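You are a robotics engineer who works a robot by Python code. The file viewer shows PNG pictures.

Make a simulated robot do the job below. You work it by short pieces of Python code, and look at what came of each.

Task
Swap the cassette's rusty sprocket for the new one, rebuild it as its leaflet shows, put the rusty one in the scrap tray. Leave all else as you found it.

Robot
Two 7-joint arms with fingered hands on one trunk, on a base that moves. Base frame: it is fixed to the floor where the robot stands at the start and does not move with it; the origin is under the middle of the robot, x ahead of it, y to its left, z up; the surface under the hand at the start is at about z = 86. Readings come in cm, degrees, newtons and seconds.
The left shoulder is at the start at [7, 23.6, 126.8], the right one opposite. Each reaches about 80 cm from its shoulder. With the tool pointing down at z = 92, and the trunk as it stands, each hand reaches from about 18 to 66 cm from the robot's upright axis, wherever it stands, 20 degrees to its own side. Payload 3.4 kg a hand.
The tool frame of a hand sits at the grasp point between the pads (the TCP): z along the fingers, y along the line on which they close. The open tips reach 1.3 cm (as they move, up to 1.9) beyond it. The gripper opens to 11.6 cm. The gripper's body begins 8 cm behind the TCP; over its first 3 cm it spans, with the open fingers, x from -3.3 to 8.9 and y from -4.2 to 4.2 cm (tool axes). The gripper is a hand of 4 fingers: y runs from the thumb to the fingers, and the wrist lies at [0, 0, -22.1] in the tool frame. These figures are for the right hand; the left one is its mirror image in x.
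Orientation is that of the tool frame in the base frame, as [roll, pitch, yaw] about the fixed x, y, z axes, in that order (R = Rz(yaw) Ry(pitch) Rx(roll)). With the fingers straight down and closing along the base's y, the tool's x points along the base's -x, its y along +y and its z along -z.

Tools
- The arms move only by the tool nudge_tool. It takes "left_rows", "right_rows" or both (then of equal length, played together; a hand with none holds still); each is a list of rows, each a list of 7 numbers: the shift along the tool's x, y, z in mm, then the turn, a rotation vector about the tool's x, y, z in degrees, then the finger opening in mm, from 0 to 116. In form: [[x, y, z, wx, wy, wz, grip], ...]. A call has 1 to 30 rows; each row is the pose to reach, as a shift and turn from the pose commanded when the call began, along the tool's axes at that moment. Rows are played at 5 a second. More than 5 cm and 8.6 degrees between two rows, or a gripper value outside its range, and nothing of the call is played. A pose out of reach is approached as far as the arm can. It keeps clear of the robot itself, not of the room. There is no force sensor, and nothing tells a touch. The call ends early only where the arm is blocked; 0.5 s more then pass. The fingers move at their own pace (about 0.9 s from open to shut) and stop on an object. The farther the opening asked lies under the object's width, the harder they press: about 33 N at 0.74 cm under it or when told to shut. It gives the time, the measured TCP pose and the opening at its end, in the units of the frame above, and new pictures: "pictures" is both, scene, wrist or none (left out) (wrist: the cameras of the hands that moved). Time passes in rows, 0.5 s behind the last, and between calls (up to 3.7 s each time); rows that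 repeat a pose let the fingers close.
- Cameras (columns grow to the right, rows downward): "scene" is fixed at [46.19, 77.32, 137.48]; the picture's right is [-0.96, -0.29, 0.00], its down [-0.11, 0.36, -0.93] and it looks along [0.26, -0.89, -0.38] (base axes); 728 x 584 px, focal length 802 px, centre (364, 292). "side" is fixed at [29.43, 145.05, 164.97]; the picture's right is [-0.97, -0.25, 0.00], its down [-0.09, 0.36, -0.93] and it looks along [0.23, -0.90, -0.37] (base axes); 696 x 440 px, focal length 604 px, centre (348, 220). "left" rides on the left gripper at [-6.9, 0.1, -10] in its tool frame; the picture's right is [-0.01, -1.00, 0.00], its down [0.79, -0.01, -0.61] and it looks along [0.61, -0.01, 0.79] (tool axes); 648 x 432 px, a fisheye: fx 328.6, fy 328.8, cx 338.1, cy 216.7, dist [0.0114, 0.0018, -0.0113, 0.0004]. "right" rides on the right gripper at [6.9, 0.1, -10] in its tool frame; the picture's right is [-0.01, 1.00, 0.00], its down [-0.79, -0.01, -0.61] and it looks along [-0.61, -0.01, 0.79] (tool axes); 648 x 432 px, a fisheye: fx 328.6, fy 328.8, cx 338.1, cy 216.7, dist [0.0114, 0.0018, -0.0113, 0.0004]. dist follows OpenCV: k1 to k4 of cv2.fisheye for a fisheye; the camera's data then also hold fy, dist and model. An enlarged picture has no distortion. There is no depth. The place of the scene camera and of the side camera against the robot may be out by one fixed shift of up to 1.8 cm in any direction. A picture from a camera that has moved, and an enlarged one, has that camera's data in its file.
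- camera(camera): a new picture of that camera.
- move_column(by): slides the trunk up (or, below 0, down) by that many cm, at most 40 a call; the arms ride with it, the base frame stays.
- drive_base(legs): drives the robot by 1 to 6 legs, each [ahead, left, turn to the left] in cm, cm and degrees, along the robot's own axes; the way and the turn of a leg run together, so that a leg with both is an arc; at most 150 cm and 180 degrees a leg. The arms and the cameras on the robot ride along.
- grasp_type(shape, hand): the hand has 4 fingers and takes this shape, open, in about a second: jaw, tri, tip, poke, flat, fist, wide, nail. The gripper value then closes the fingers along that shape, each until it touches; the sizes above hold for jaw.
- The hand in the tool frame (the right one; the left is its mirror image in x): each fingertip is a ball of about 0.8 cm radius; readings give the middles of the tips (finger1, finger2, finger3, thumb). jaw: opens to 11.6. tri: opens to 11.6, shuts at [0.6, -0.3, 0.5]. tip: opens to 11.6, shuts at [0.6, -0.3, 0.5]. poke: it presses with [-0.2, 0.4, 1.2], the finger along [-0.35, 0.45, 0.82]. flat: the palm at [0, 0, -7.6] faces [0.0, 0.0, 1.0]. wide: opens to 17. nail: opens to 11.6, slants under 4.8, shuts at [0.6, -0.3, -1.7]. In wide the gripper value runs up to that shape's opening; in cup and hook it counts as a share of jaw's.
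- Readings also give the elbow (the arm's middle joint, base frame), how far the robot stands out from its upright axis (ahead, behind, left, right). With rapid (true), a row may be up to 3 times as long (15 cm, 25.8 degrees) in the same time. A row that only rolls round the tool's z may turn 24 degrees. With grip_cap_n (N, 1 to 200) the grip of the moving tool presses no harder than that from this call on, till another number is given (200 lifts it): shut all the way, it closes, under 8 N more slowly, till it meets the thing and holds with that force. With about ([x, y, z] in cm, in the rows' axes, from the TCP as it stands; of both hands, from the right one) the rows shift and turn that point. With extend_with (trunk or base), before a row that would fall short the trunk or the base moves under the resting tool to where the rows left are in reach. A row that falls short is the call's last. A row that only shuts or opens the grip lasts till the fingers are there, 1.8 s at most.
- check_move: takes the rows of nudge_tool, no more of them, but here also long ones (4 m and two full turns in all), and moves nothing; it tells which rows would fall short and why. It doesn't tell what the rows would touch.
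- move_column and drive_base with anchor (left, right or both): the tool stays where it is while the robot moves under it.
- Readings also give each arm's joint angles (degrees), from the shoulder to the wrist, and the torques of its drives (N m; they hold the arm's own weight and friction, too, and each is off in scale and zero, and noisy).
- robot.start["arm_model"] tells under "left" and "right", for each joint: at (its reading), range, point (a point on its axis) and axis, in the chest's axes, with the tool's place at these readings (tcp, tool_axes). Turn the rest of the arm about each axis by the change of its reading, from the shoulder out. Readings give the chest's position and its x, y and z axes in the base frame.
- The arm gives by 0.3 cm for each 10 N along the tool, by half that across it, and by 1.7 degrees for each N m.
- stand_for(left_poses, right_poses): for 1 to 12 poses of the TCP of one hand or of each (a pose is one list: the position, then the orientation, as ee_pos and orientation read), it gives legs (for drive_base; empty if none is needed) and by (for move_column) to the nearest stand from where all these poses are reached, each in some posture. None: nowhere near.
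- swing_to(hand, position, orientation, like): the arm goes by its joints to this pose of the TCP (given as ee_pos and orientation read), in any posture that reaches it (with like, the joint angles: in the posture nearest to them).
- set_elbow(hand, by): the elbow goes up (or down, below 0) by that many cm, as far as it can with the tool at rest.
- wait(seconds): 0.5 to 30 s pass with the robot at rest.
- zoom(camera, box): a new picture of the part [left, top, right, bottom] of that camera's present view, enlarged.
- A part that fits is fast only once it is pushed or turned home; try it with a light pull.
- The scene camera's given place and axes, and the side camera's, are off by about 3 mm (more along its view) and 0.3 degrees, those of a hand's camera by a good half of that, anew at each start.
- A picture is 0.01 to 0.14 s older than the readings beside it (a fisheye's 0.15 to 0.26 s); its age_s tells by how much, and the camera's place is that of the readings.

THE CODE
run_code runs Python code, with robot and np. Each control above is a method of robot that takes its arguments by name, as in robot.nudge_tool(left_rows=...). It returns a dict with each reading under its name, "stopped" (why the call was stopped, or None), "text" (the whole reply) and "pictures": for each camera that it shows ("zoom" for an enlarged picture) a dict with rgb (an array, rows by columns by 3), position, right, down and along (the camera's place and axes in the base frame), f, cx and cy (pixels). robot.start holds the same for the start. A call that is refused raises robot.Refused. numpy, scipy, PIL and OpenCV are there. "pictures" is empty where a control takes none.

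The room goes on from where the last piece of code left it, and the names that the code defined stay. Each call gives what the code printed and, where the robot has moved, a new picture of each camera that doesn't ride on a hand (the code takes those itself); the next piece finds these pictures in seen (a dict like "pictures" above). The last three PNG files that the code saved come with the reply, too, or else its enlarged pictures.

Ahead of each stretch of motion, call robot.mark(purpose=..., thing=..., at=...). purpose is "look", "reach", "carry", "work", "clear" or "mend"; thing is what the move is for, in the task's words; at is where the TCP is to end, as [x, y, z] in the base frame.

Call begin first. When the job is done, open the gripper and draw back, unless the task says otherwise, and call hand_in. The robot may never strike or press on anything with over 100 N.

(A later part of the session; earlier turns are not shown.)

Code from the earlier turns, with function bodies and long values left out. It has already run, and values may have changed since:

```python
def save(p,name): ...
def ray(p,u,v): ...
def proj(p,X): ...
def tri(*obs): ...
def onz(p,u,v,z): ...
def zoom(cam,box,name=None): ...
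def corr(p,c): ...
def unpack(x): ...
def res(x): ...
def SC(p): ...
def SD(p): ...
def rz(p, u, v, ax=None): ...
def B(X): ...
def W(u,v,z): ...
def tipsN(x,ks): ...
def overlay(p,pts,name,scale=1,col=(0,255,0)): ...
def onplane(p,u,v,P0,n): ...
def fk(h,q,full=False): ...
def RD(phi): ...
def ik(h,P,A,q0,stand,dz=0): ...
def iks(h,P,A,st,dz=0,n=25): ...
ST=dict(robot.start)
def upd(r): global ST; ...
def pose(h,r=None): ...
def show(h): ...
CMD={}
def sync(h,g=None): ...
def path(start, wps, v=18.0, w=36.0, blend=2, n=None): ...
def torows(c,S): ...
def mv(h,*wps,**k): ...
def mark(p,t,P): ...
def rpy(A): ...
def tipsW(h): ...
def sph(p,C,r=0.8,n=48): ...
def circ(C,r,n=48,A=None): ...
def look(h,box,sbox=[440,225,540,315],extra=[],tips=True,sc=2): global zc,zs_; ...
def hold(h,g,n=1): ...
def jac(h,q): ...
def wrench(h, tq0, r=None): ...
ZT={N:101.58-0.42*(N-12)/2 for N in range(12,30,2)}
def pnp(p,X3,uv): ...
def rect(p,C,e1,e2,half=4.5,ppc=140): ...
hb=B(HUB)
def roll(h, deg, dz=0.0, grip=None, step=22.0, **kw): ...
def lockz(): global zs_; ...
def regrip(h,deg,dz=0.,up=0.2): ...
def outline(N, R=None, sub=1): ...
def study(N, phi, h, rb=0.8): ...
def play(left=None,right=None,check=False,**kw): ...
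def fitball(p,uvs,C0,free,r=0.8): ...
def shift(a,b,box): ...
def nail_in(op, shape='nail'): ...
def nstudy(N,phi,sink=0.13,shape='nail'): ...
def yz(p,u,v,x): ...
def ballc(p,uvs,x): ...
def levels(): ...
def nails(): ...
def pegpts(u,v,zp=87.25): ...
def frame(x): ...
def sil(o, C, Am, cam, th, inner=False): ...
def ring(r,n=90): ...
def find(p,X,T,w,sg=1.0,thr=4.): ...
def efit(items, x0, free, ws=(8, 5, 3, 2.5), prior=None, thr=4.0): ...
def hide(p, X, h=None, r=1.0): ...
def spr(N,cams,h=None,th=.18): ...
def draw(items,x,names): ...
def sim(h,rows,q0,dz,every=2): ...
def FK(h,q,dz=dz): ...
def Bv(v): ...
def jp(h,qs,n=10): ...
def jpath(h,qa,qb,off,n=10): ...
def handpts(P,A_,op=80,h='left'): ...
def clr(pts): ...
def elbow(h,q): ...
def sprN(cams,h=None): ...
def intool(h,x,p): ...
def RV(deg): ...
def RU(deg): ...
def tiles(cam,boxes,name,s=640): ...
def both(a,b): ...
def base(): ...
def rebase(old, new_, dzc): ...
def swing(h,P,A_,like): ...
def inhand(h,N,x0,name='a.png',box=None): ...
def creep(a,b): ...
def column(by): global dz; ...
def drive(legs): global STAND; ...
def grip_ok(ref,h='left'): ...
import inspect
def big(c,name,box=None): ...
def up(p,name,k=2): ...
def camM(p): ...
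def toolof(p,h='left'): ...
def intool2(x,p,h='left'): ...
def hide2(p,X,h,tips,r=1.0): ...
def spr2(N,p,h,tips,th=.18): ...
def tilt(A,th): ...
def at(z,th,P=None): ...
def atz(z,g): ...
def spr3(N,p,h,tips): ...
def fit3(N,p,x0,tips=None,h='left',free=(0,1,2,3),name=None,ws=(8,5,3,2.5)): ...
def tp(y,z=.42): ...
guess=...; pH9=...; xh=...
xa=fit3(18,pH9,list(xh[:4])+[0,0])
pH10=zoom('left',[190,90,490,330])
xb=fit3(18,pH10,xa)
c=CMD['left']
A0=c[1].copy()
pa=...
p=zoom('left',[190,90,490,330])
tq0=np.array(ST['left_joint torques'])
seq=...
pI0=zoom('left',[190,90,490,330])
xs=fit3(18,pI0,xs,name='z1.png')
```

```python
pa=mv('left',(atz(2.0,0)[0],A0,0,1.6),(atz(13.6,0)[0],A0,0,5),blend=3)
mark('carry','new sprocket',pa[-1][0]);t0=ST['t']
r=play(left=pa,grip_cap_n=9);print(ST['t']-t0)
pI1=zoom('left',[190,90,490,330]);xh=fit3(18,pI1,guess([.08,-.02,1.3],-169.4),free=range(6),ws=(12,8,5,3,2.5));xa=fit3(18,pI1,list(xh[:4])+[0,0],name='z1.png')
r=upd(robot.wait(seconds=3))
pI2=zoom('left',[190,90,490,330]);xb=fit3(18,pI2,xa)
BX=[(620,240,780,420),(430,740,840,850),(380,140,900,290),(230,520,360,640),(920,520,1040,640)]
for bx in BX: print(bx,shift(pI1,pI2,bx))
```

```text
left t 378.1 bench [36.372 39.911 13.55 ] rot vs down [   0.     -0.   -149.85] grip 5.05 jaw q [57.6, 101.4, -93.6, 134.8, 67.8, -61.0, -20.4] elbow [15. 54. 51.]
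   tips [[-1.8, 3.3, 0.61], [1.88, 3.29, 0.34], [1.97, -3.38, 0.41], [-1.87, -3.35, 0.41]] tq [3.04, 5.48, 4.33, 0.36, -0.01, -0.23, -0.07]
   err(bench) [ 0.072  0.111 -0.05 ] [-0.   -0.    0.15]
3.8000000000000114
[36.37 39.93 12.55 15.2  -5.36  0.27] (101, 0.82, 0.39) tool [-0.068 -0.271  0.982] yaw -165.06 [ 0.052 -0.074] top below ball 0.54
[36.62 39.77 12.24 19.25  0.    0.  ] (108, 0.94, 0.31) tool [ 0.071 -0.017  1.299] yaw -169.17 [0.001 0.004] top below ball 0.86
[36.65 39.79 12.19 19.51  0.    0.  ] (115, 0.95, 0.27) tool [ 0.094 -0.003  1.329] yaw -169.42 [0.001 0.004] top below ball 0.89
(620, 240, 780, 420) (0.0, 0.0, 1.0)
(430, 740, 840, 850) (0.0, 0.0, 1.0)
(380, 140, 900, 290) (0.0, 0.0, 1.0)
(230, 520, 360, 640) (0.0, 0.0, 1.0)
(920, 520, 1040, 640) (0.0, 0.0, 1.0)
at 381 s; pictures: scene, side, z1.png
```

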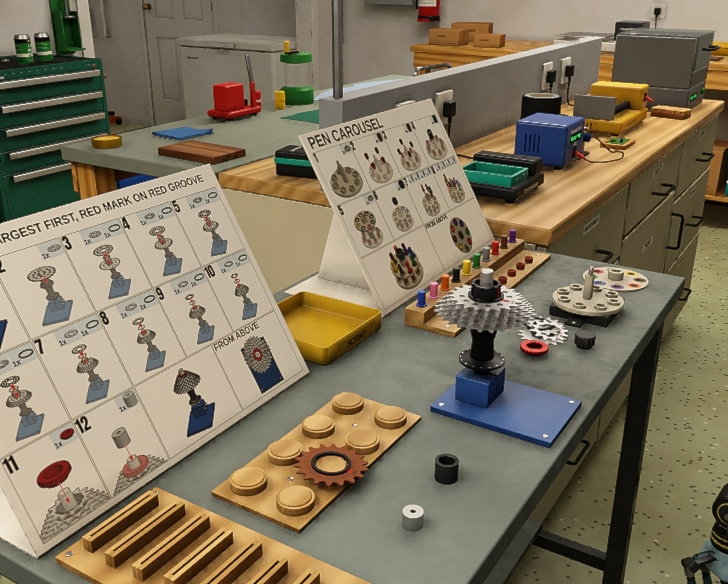

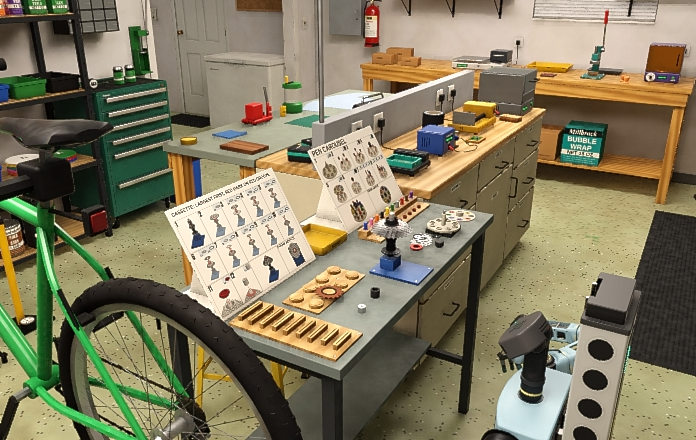

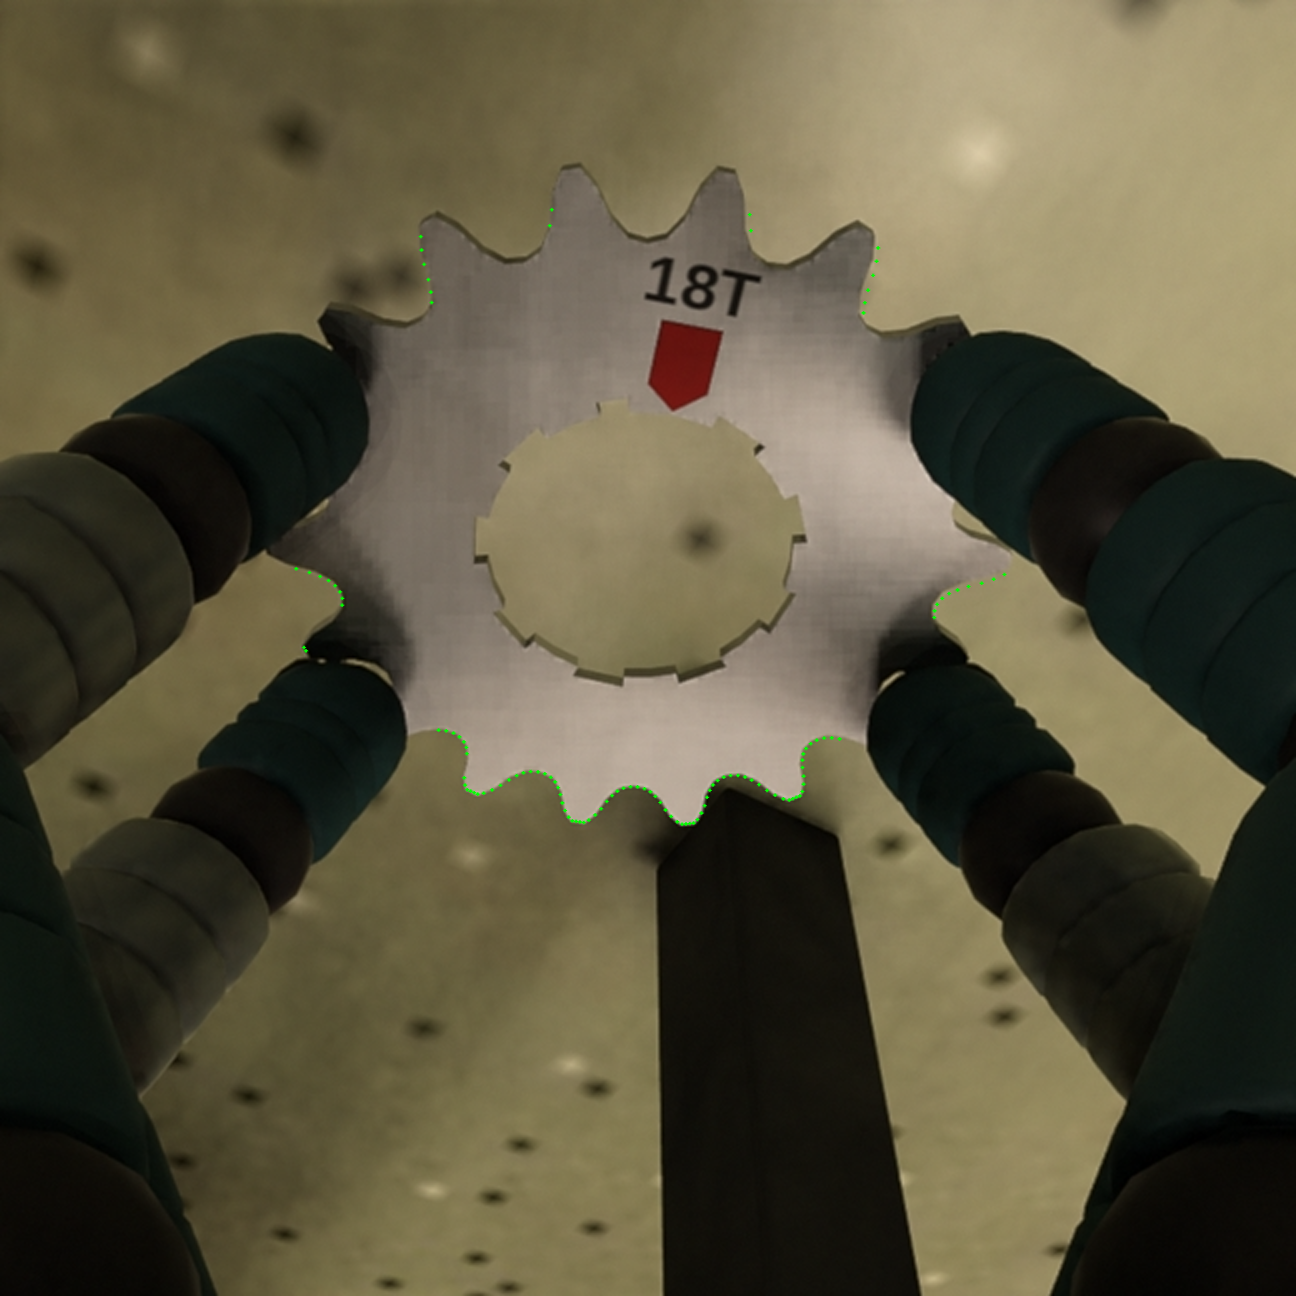

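```python
mark('carry','new sprocket',atz(105.6,0)[0])
for by in (40,40,12):
    r=column(by);p=zoom('left',[190,90,490,330]);s=shift(pI2,p,BX[0]);print(r['stopped'],s,ST['left_grip_width'],ST['left_fingertips'])
    if r['stopped'] or abs(s[0])>2 or abs(s[1])>2: break
show('left');print(ST['chest position'],ST['trunk travel left (down, up)'],base())
xh=fit3(18,p,guess([.09,0,1.33],-169.4),name='z1.png')
```

```text
None (0.0, -0.25, 0.97) 5.05 [[-1.8, 3.3, 0.61], [1.88, 3.29, 0.34], [1.97, -3.38, 0.41], [-1.87, -3.35, 0.41]]
None (0.25, -0.5, 0.91) 5.05 [[-1.8, 3.3, 0.61], [1.88, 3.29, 0.34], [1.97, -3.38, 0.41], [-1.87, -3.35, 0.41]]
None (0.25, -0.5, 0.91) 5.06 [[-1.8, 3.3, 0.61], [1.88, 3.29, 0.34], [1.97, -3.38, 0.41], [-1.87, -3.35, 0.41]]
left t 394.0 bench [ 36.429  39.855 105.45 ] rot vs down [  -0.17    0.1  -149.85] grip 5.06 jaw q [62.3, 100.6, -98.9, 134.1, 66.6, -61.1, -20.4] elbow [ 14.  54. 143.]
   tips [[-1.8, 3.3, 0.61], [1.88, 3.29, 0.34], [1.97, -3.38, 0.41], [-1.87, -3.35, 0.41]] tq [2.76, 4.55, 3.72, -0.16, -0.08, -0.24, -0.02]
[10.29, 0.7, 142.63] [-93.1, 0.9] (np.float64(9.544831414258832), np.float64(3.2995444039105997), -16.0)
[ 36.62  39.8  104.21  19.26   0.     0.  ] (121, 0.93, 0.26) tool [ 0.073 -0.013  1.321] yaw -169.18 [0.001 0.002] top below ball 0.88
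at 394 s; pictures: scene, side, z1.png
```

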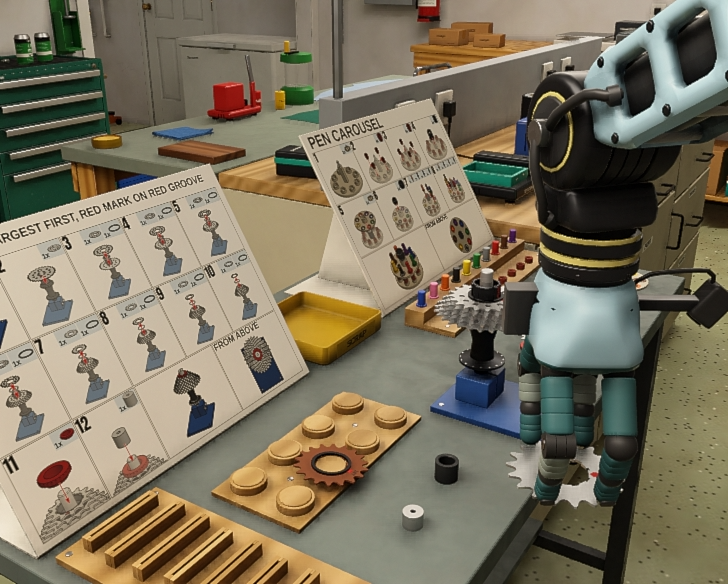

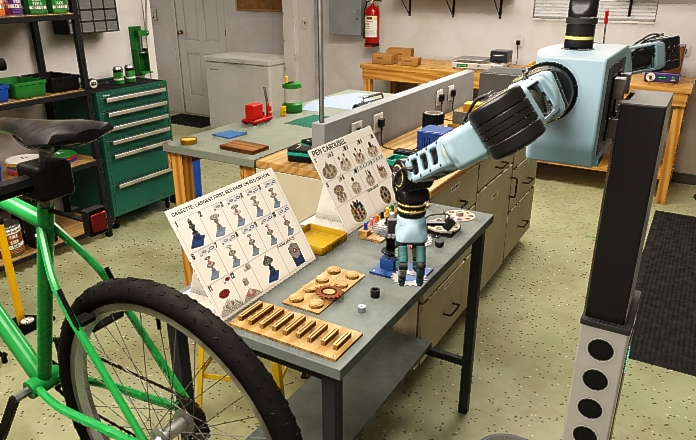

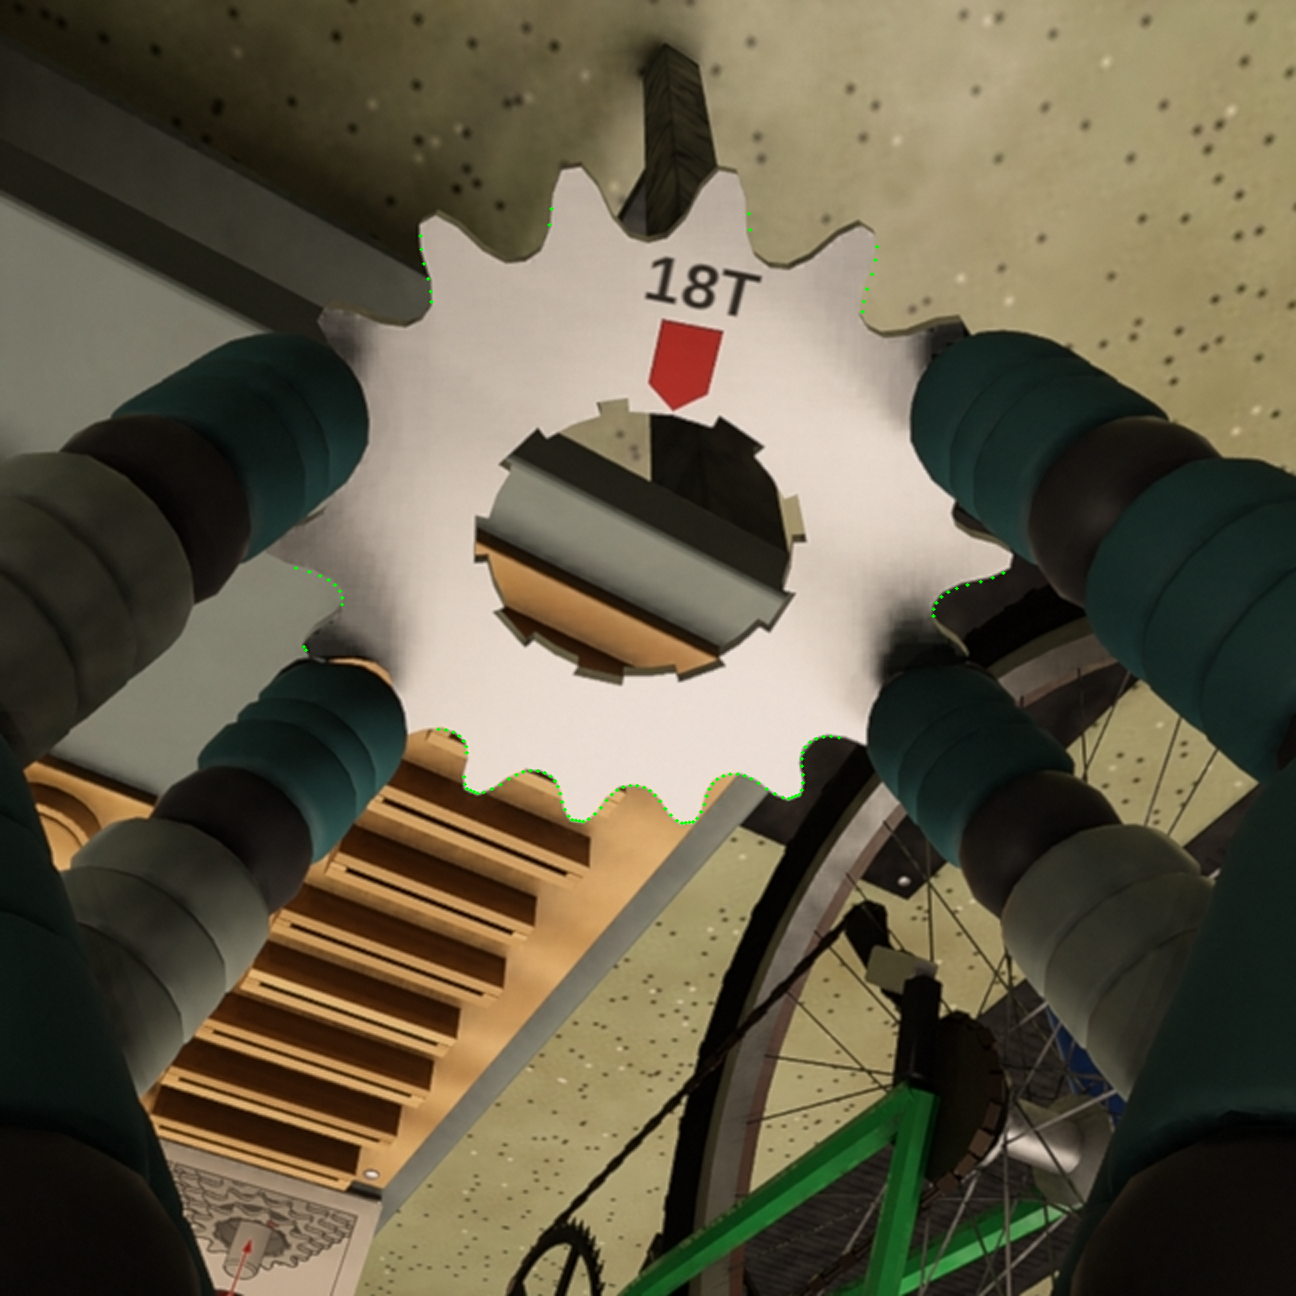

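```python
s1=zoom('scene',[500,465,580,525]);up(s1,'z1.png');s2=zoom('scene',[575,465,645,520]);up(s2,'z2.png')
def arc(target_uv,turn,held_uv):
    # leg that brings the point held_uv (riding with the robot) to target_uv, turning by turn
    bu,bv,hd=base();b=np.array([bu,bv]);R2=lambda a:np.array([[np.cos(np.radians(a)),-np.sin(np.radians(a))],[np.sin(np.radians(a)),np.cos(np.radians(a))]])
    nb=np.array(target_uv)-R2(turn)@(np.array(held_uv)-b);t=np.radians(turn);k=1 if abs(t)<1e-6 else t/(2*np.sin(t/2))
    d=R2(-(hd+15.55)-turn/2)@(nb-b)*k;print('new base',nb);return [float(d[0]),float(d[1]),float(turn)]
leg=arc(hb[:2],-19.4,B(CMD['left'][0])[:2]*.5+np.array(xh[:2])*.5);print(leg,B(CMD['left'][0]))
```

```text
new base [ 20.299 -20.619]
[14.87208067591955, -21.752878665792245, -19.4] [ 36.3  39.8 105.6]
at 394 s; pictures: z1.png, z2.png
```

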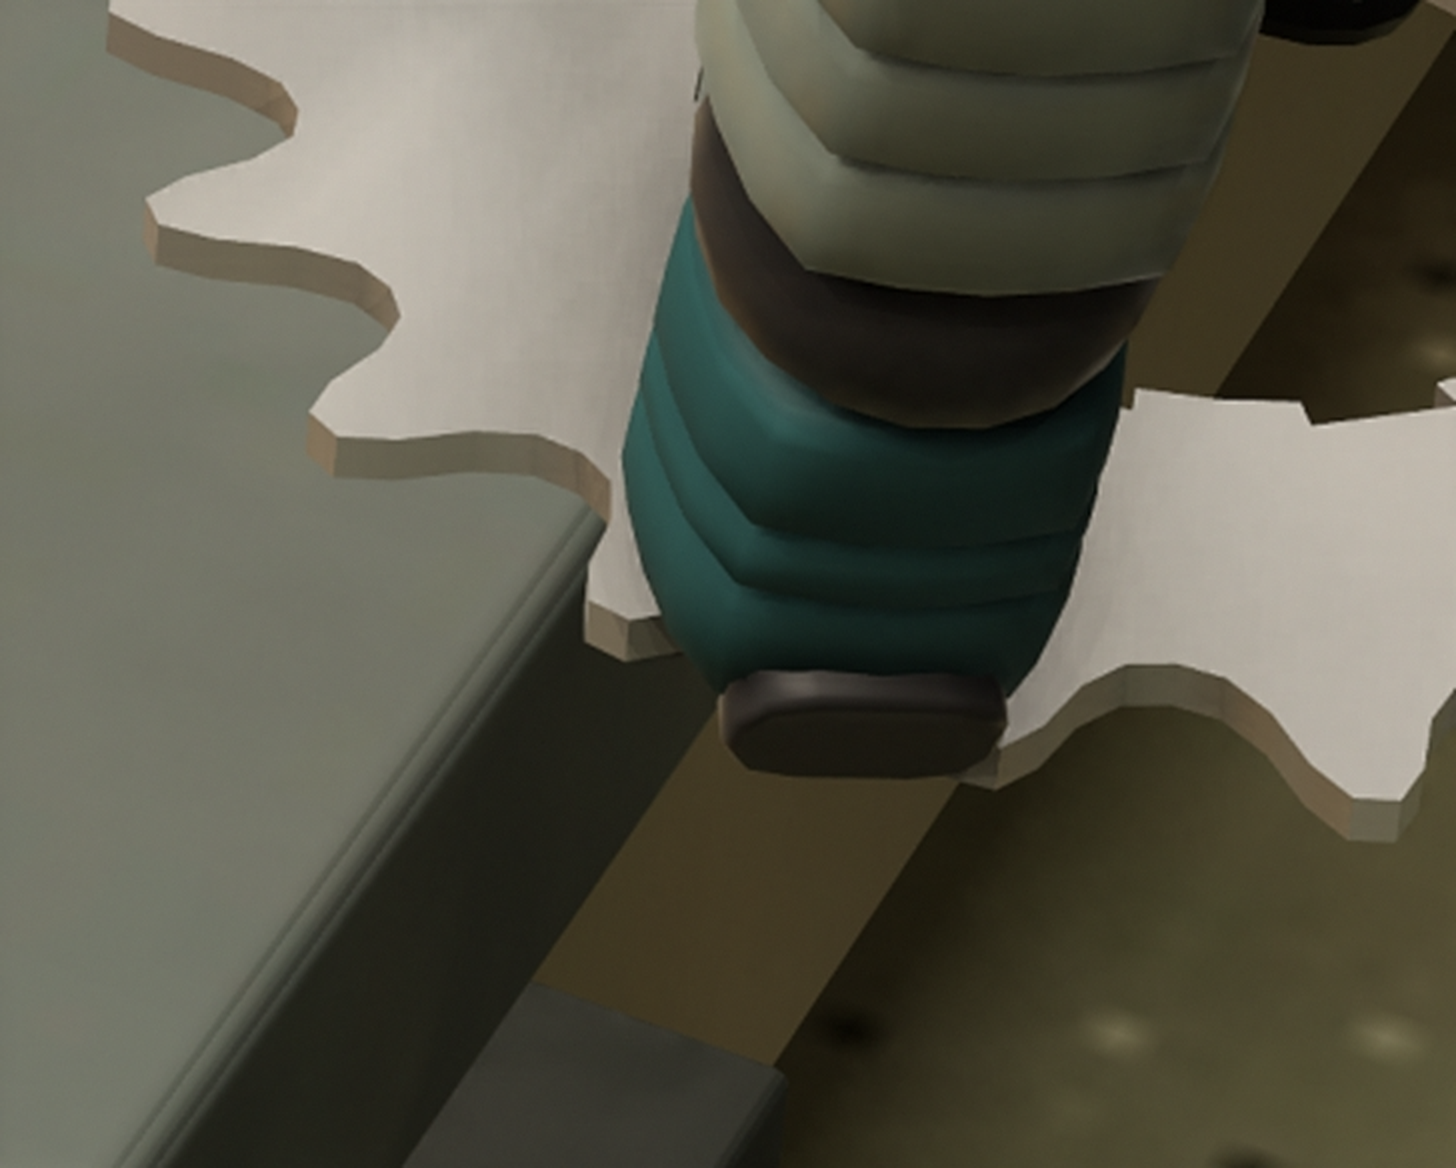

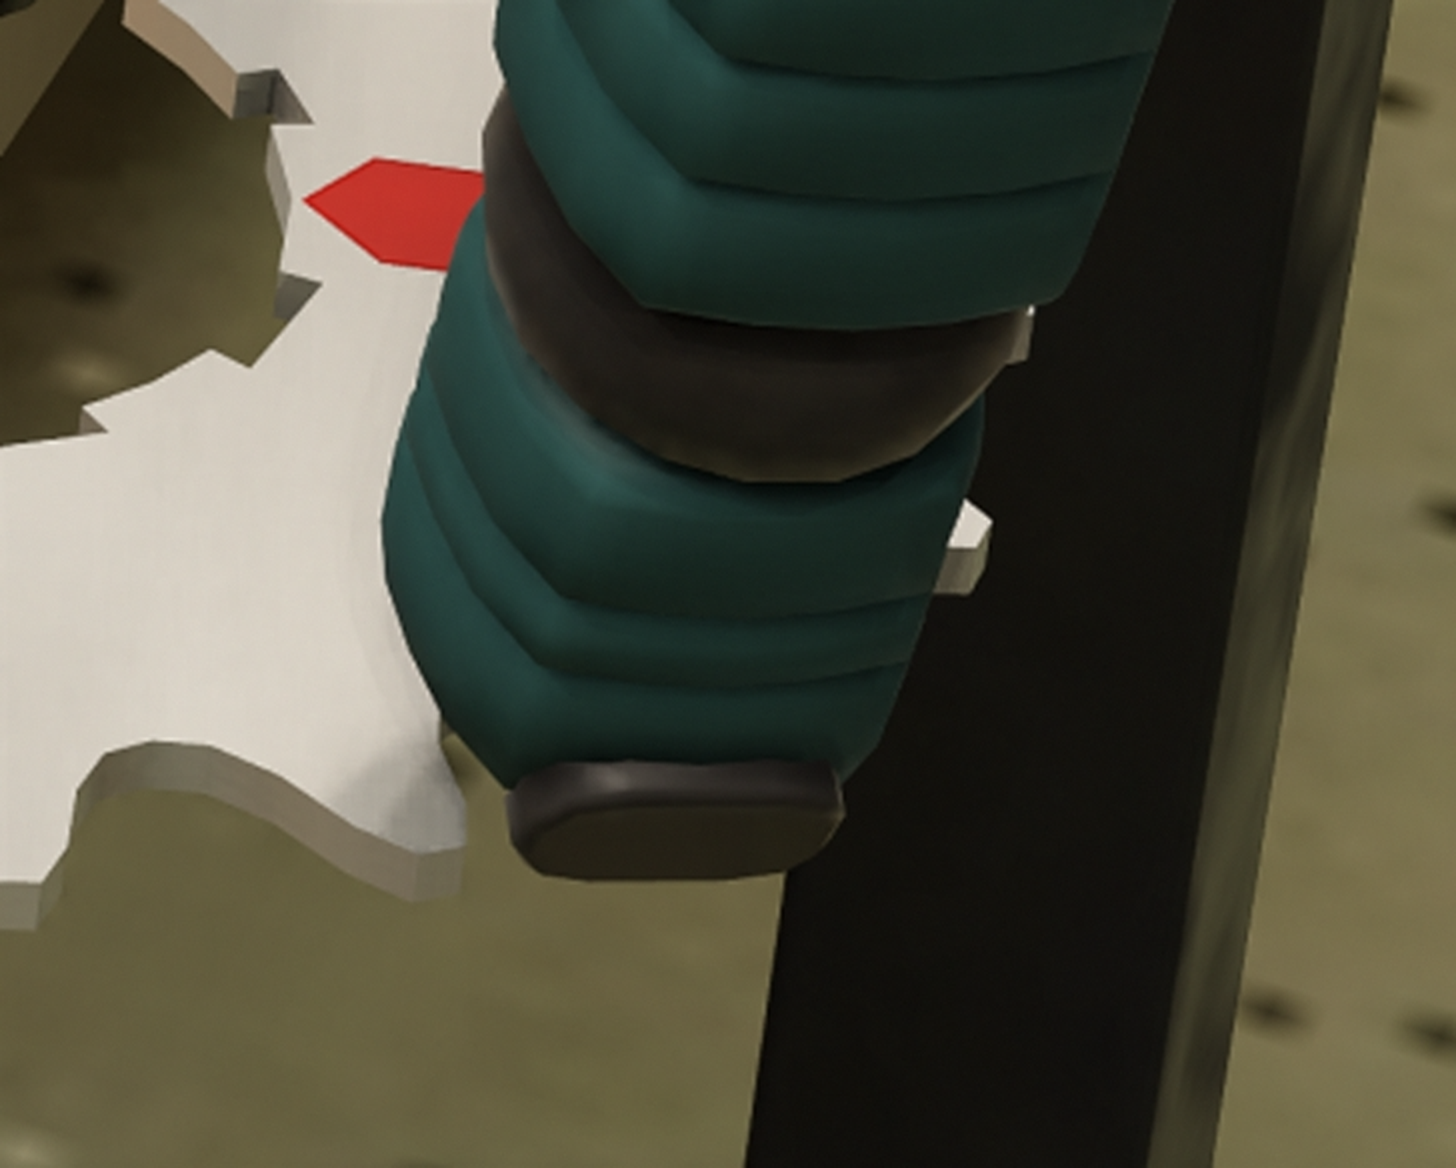

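```python
mark('carry','new sprocket',W(hb[0],hb[1],105.6))
r=drive([leg]);print(r['stopped']);show('left')
pI3=zoom('left',[190,60,490,300]);p=zoom('left',[190,90,490,330]);print(shift(pI2,p,BX[0]))
xh=fit3(18,pI3,guess([.09,0,1.33],-169.4),name='z1.png')
sI3=SC(zoom('scene',[430,225,550,315]));up(sI3,'z2.png')
```

```text
base [ 20.29 -20.5  -35.3 ]
None
left t 396.5 bench [ 57.966   4.795 105.58 ] rot vs down [  -0.3    -0.03 -169.35] grip 5.06 jaw q [62.4, 100.8, -98.9, 134.2, 66.8, -61.2, -20.5] elbow [ 42.  26. 143.]
   tips [[-1.8, 3.3, 0.61], [1.88, 3.29, 0.34], [1.97, -3.38, 0.41], [-1.87, -3.35, 0.41]] tq [2.21, 4.31, 4.24, -0.18, -0.08, -0.19, 0.0]
(0.25, 0.0, 0.82)
[ 58.15   4.79 104.18  -0.32   0.     0.  ] (125, 0.97, 0.26) tool [ 0.083 -0.014  1.336] yaw -169.13 [0.    0.002] top below ball 0.89
at 396 s; pictures: scene, side, z1.png, z2.png
```

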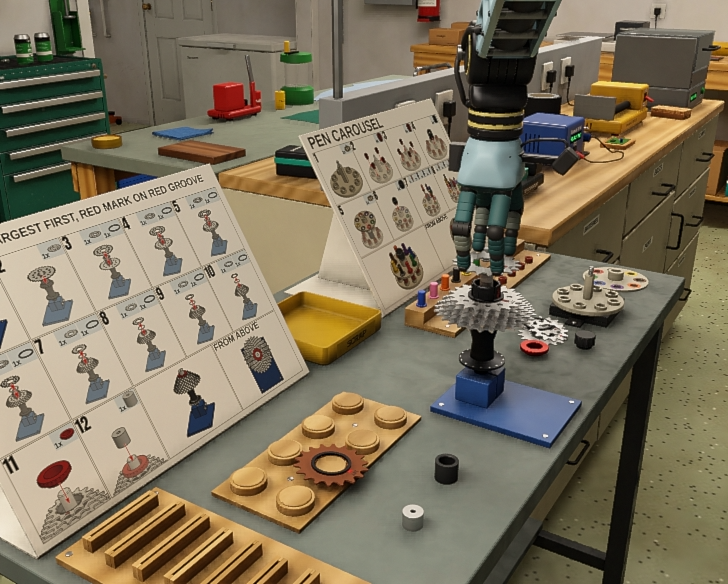

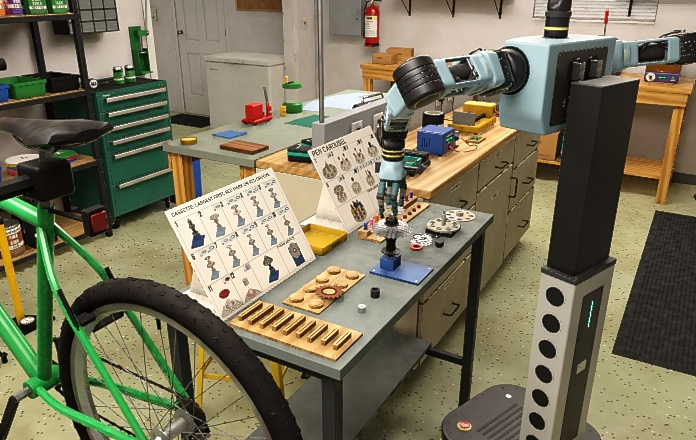

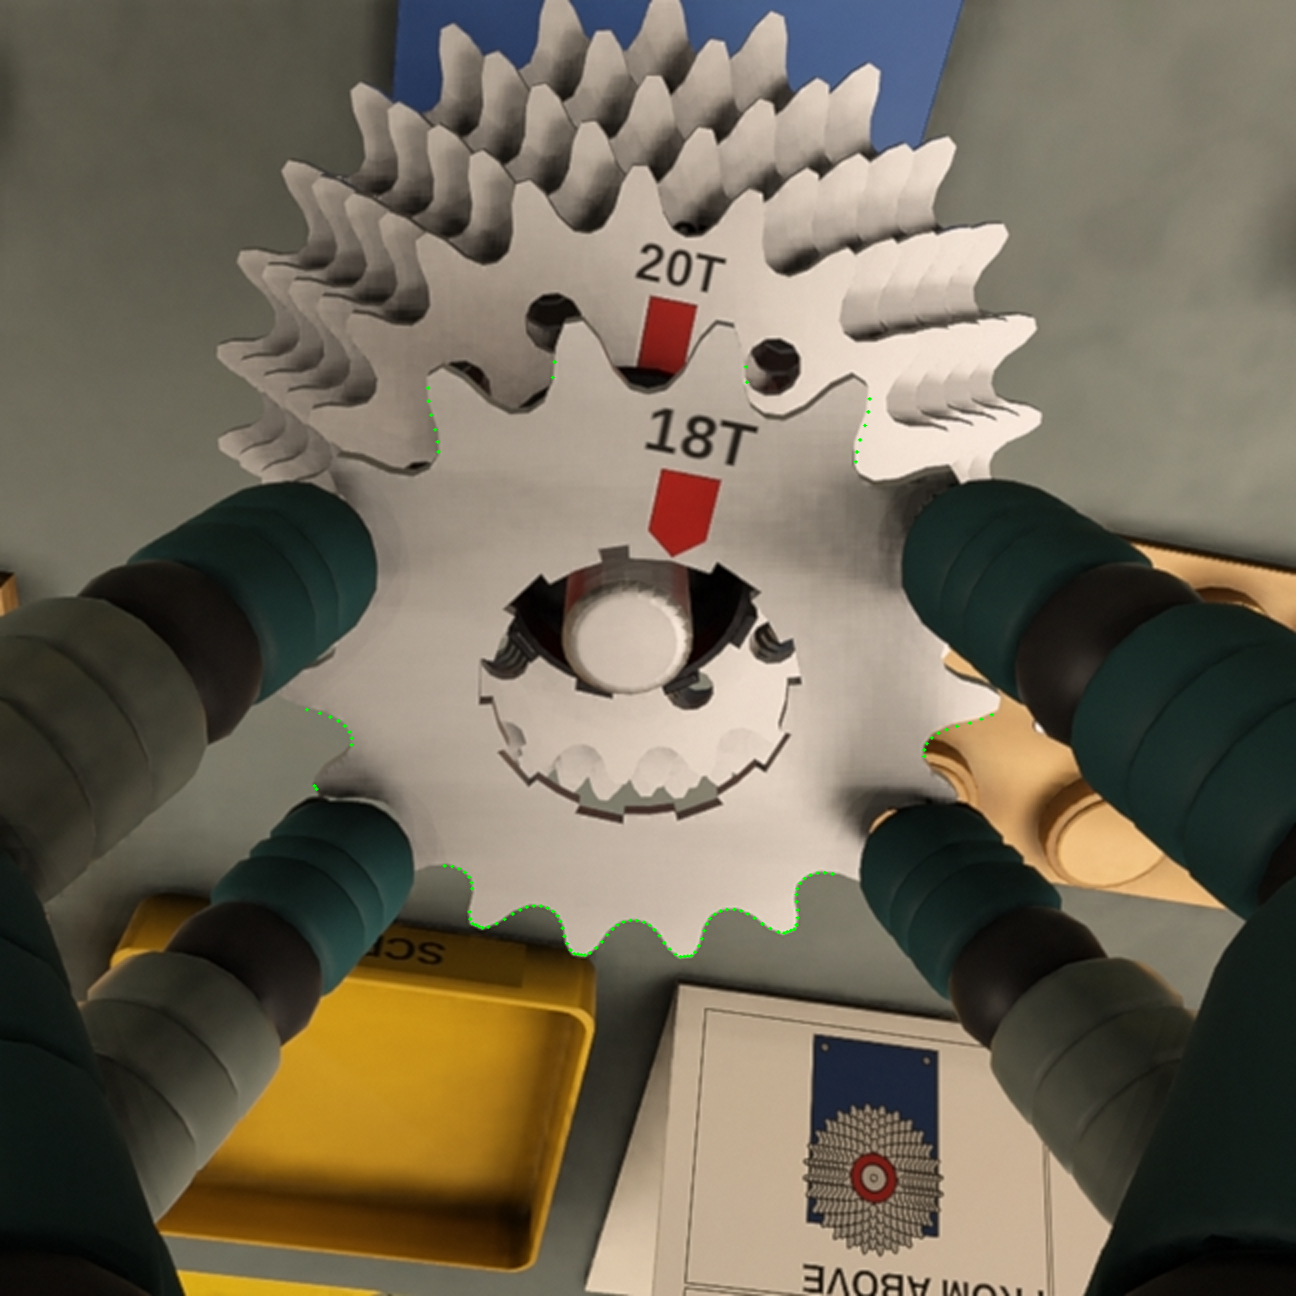

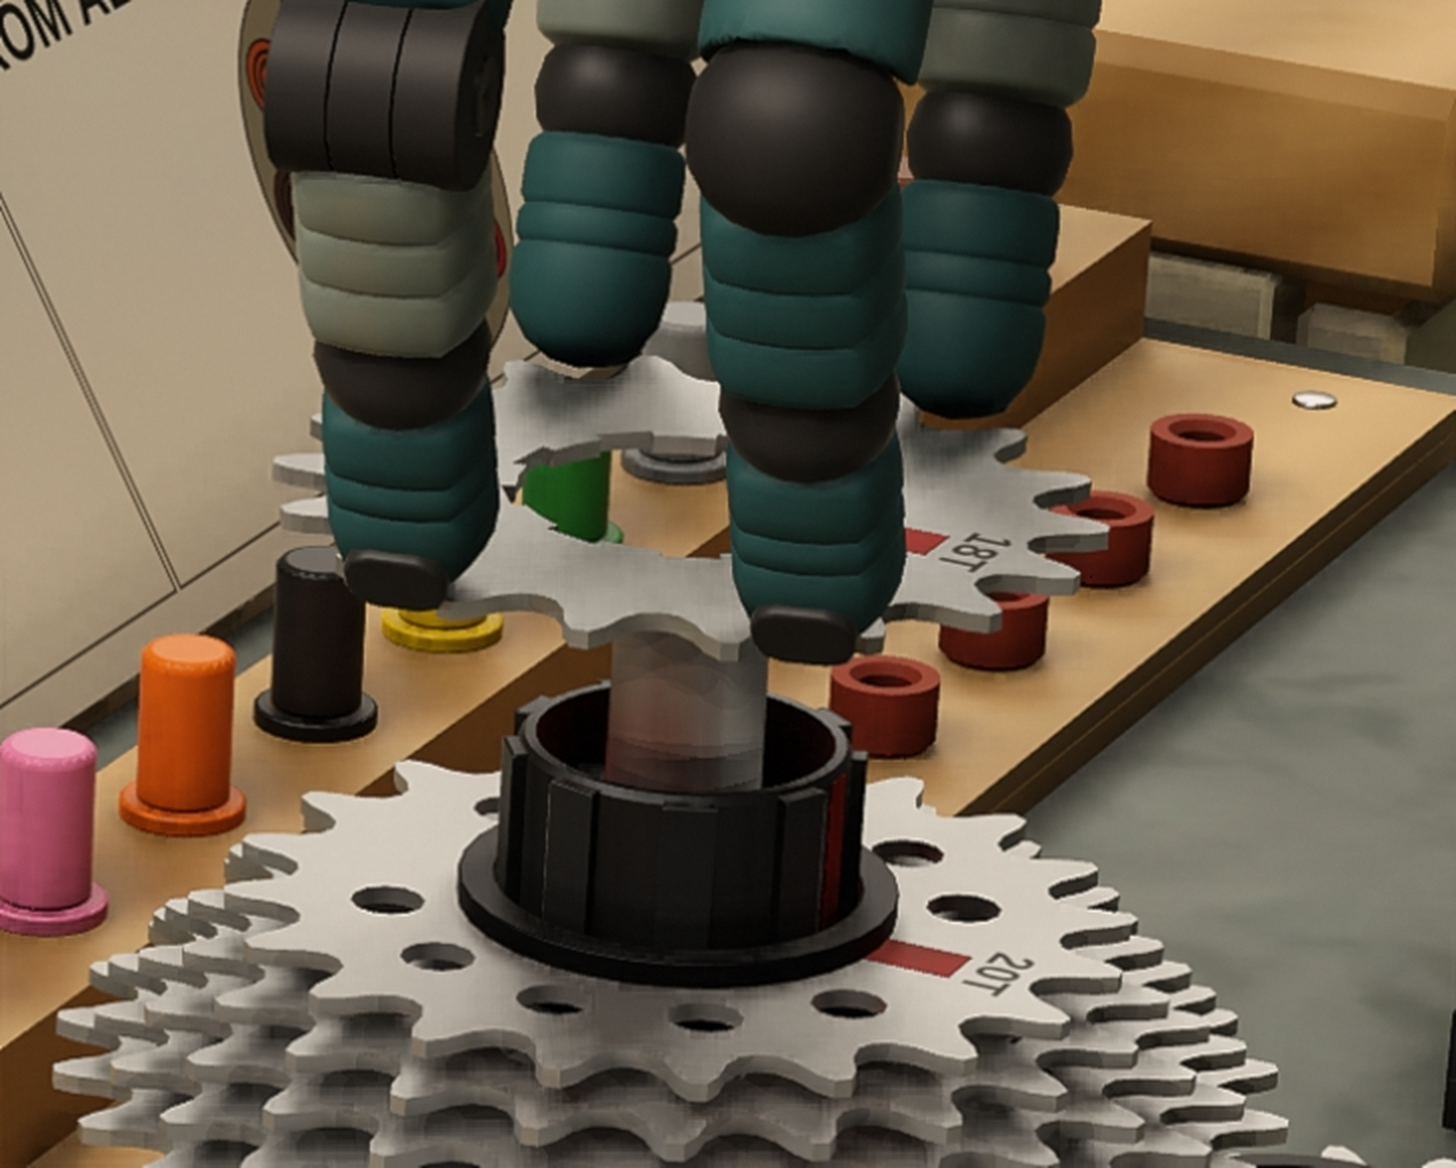

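```python
mark('carry','new sprocket',W(hb[0],hb[1],103.6))
r=column(-2.0);show('left')
cK=zoom('left',[190,60,490,300]);sK=SC(zoom('scene',[430,245,550,315]))
xh=fit3(18,cK,guess([.085,-.01,1.33],-169.2),free=range(6));
# scene camera fit
its=spr(18,[sK],'left');xsn,q=efit(its,[hb[0],hb[1],xh[2],0,0,0],range(6),ws=(14,8,5,3,2.5),prior=[.5,.5,.5,3,2,2]);print('scene',xsn.round(3),q);draw(its,xsn,['z2.png'])
up(cK,'z1.png');print(hb,ZT)
```

```text
left t 397.3 bench [ 57.92    5.073 103.59 ] rot vs down [  -0.3    -0.03 -169.25] grip 5.06 jaw q [63.7, 100.8, -100.1, 134.0, 66.7, -61.3, -20.6] elbow [ 42.  26. 141.]
   tips [[-1.8, 3.3, 0.61], [1.88, 3.29, 0.34], [1.97, -3.38, 0.41], [-1.87, -3.35, 0.41]] tq [2.75, 4.15, 3.71, -0.32, -0.17, -0.07, 0.05]
[ 58.06   4.9  102.2   -0.31   0.1   -0.77] (123, 0.98, 0.25) tool [ 0.072 -0.01   1.36 ] yaw -169.18 [-0.013  0.003] top below ball 0.92
scene [ 57.796   5.436 102.392  -0.368  -1.343   0.219] (119, 0.76, 0.53)
[57.812  4.866  0.   ] {12: 101.58, 14: 101.16, 16: 100.74, 18: 100.32, 20: 99.89999999999999, 22: 99.48, 24: 99.06, 26: 98.64, 28: 98.22}
at 397 s; pictures: scene, side, z2.png, z1.png
```

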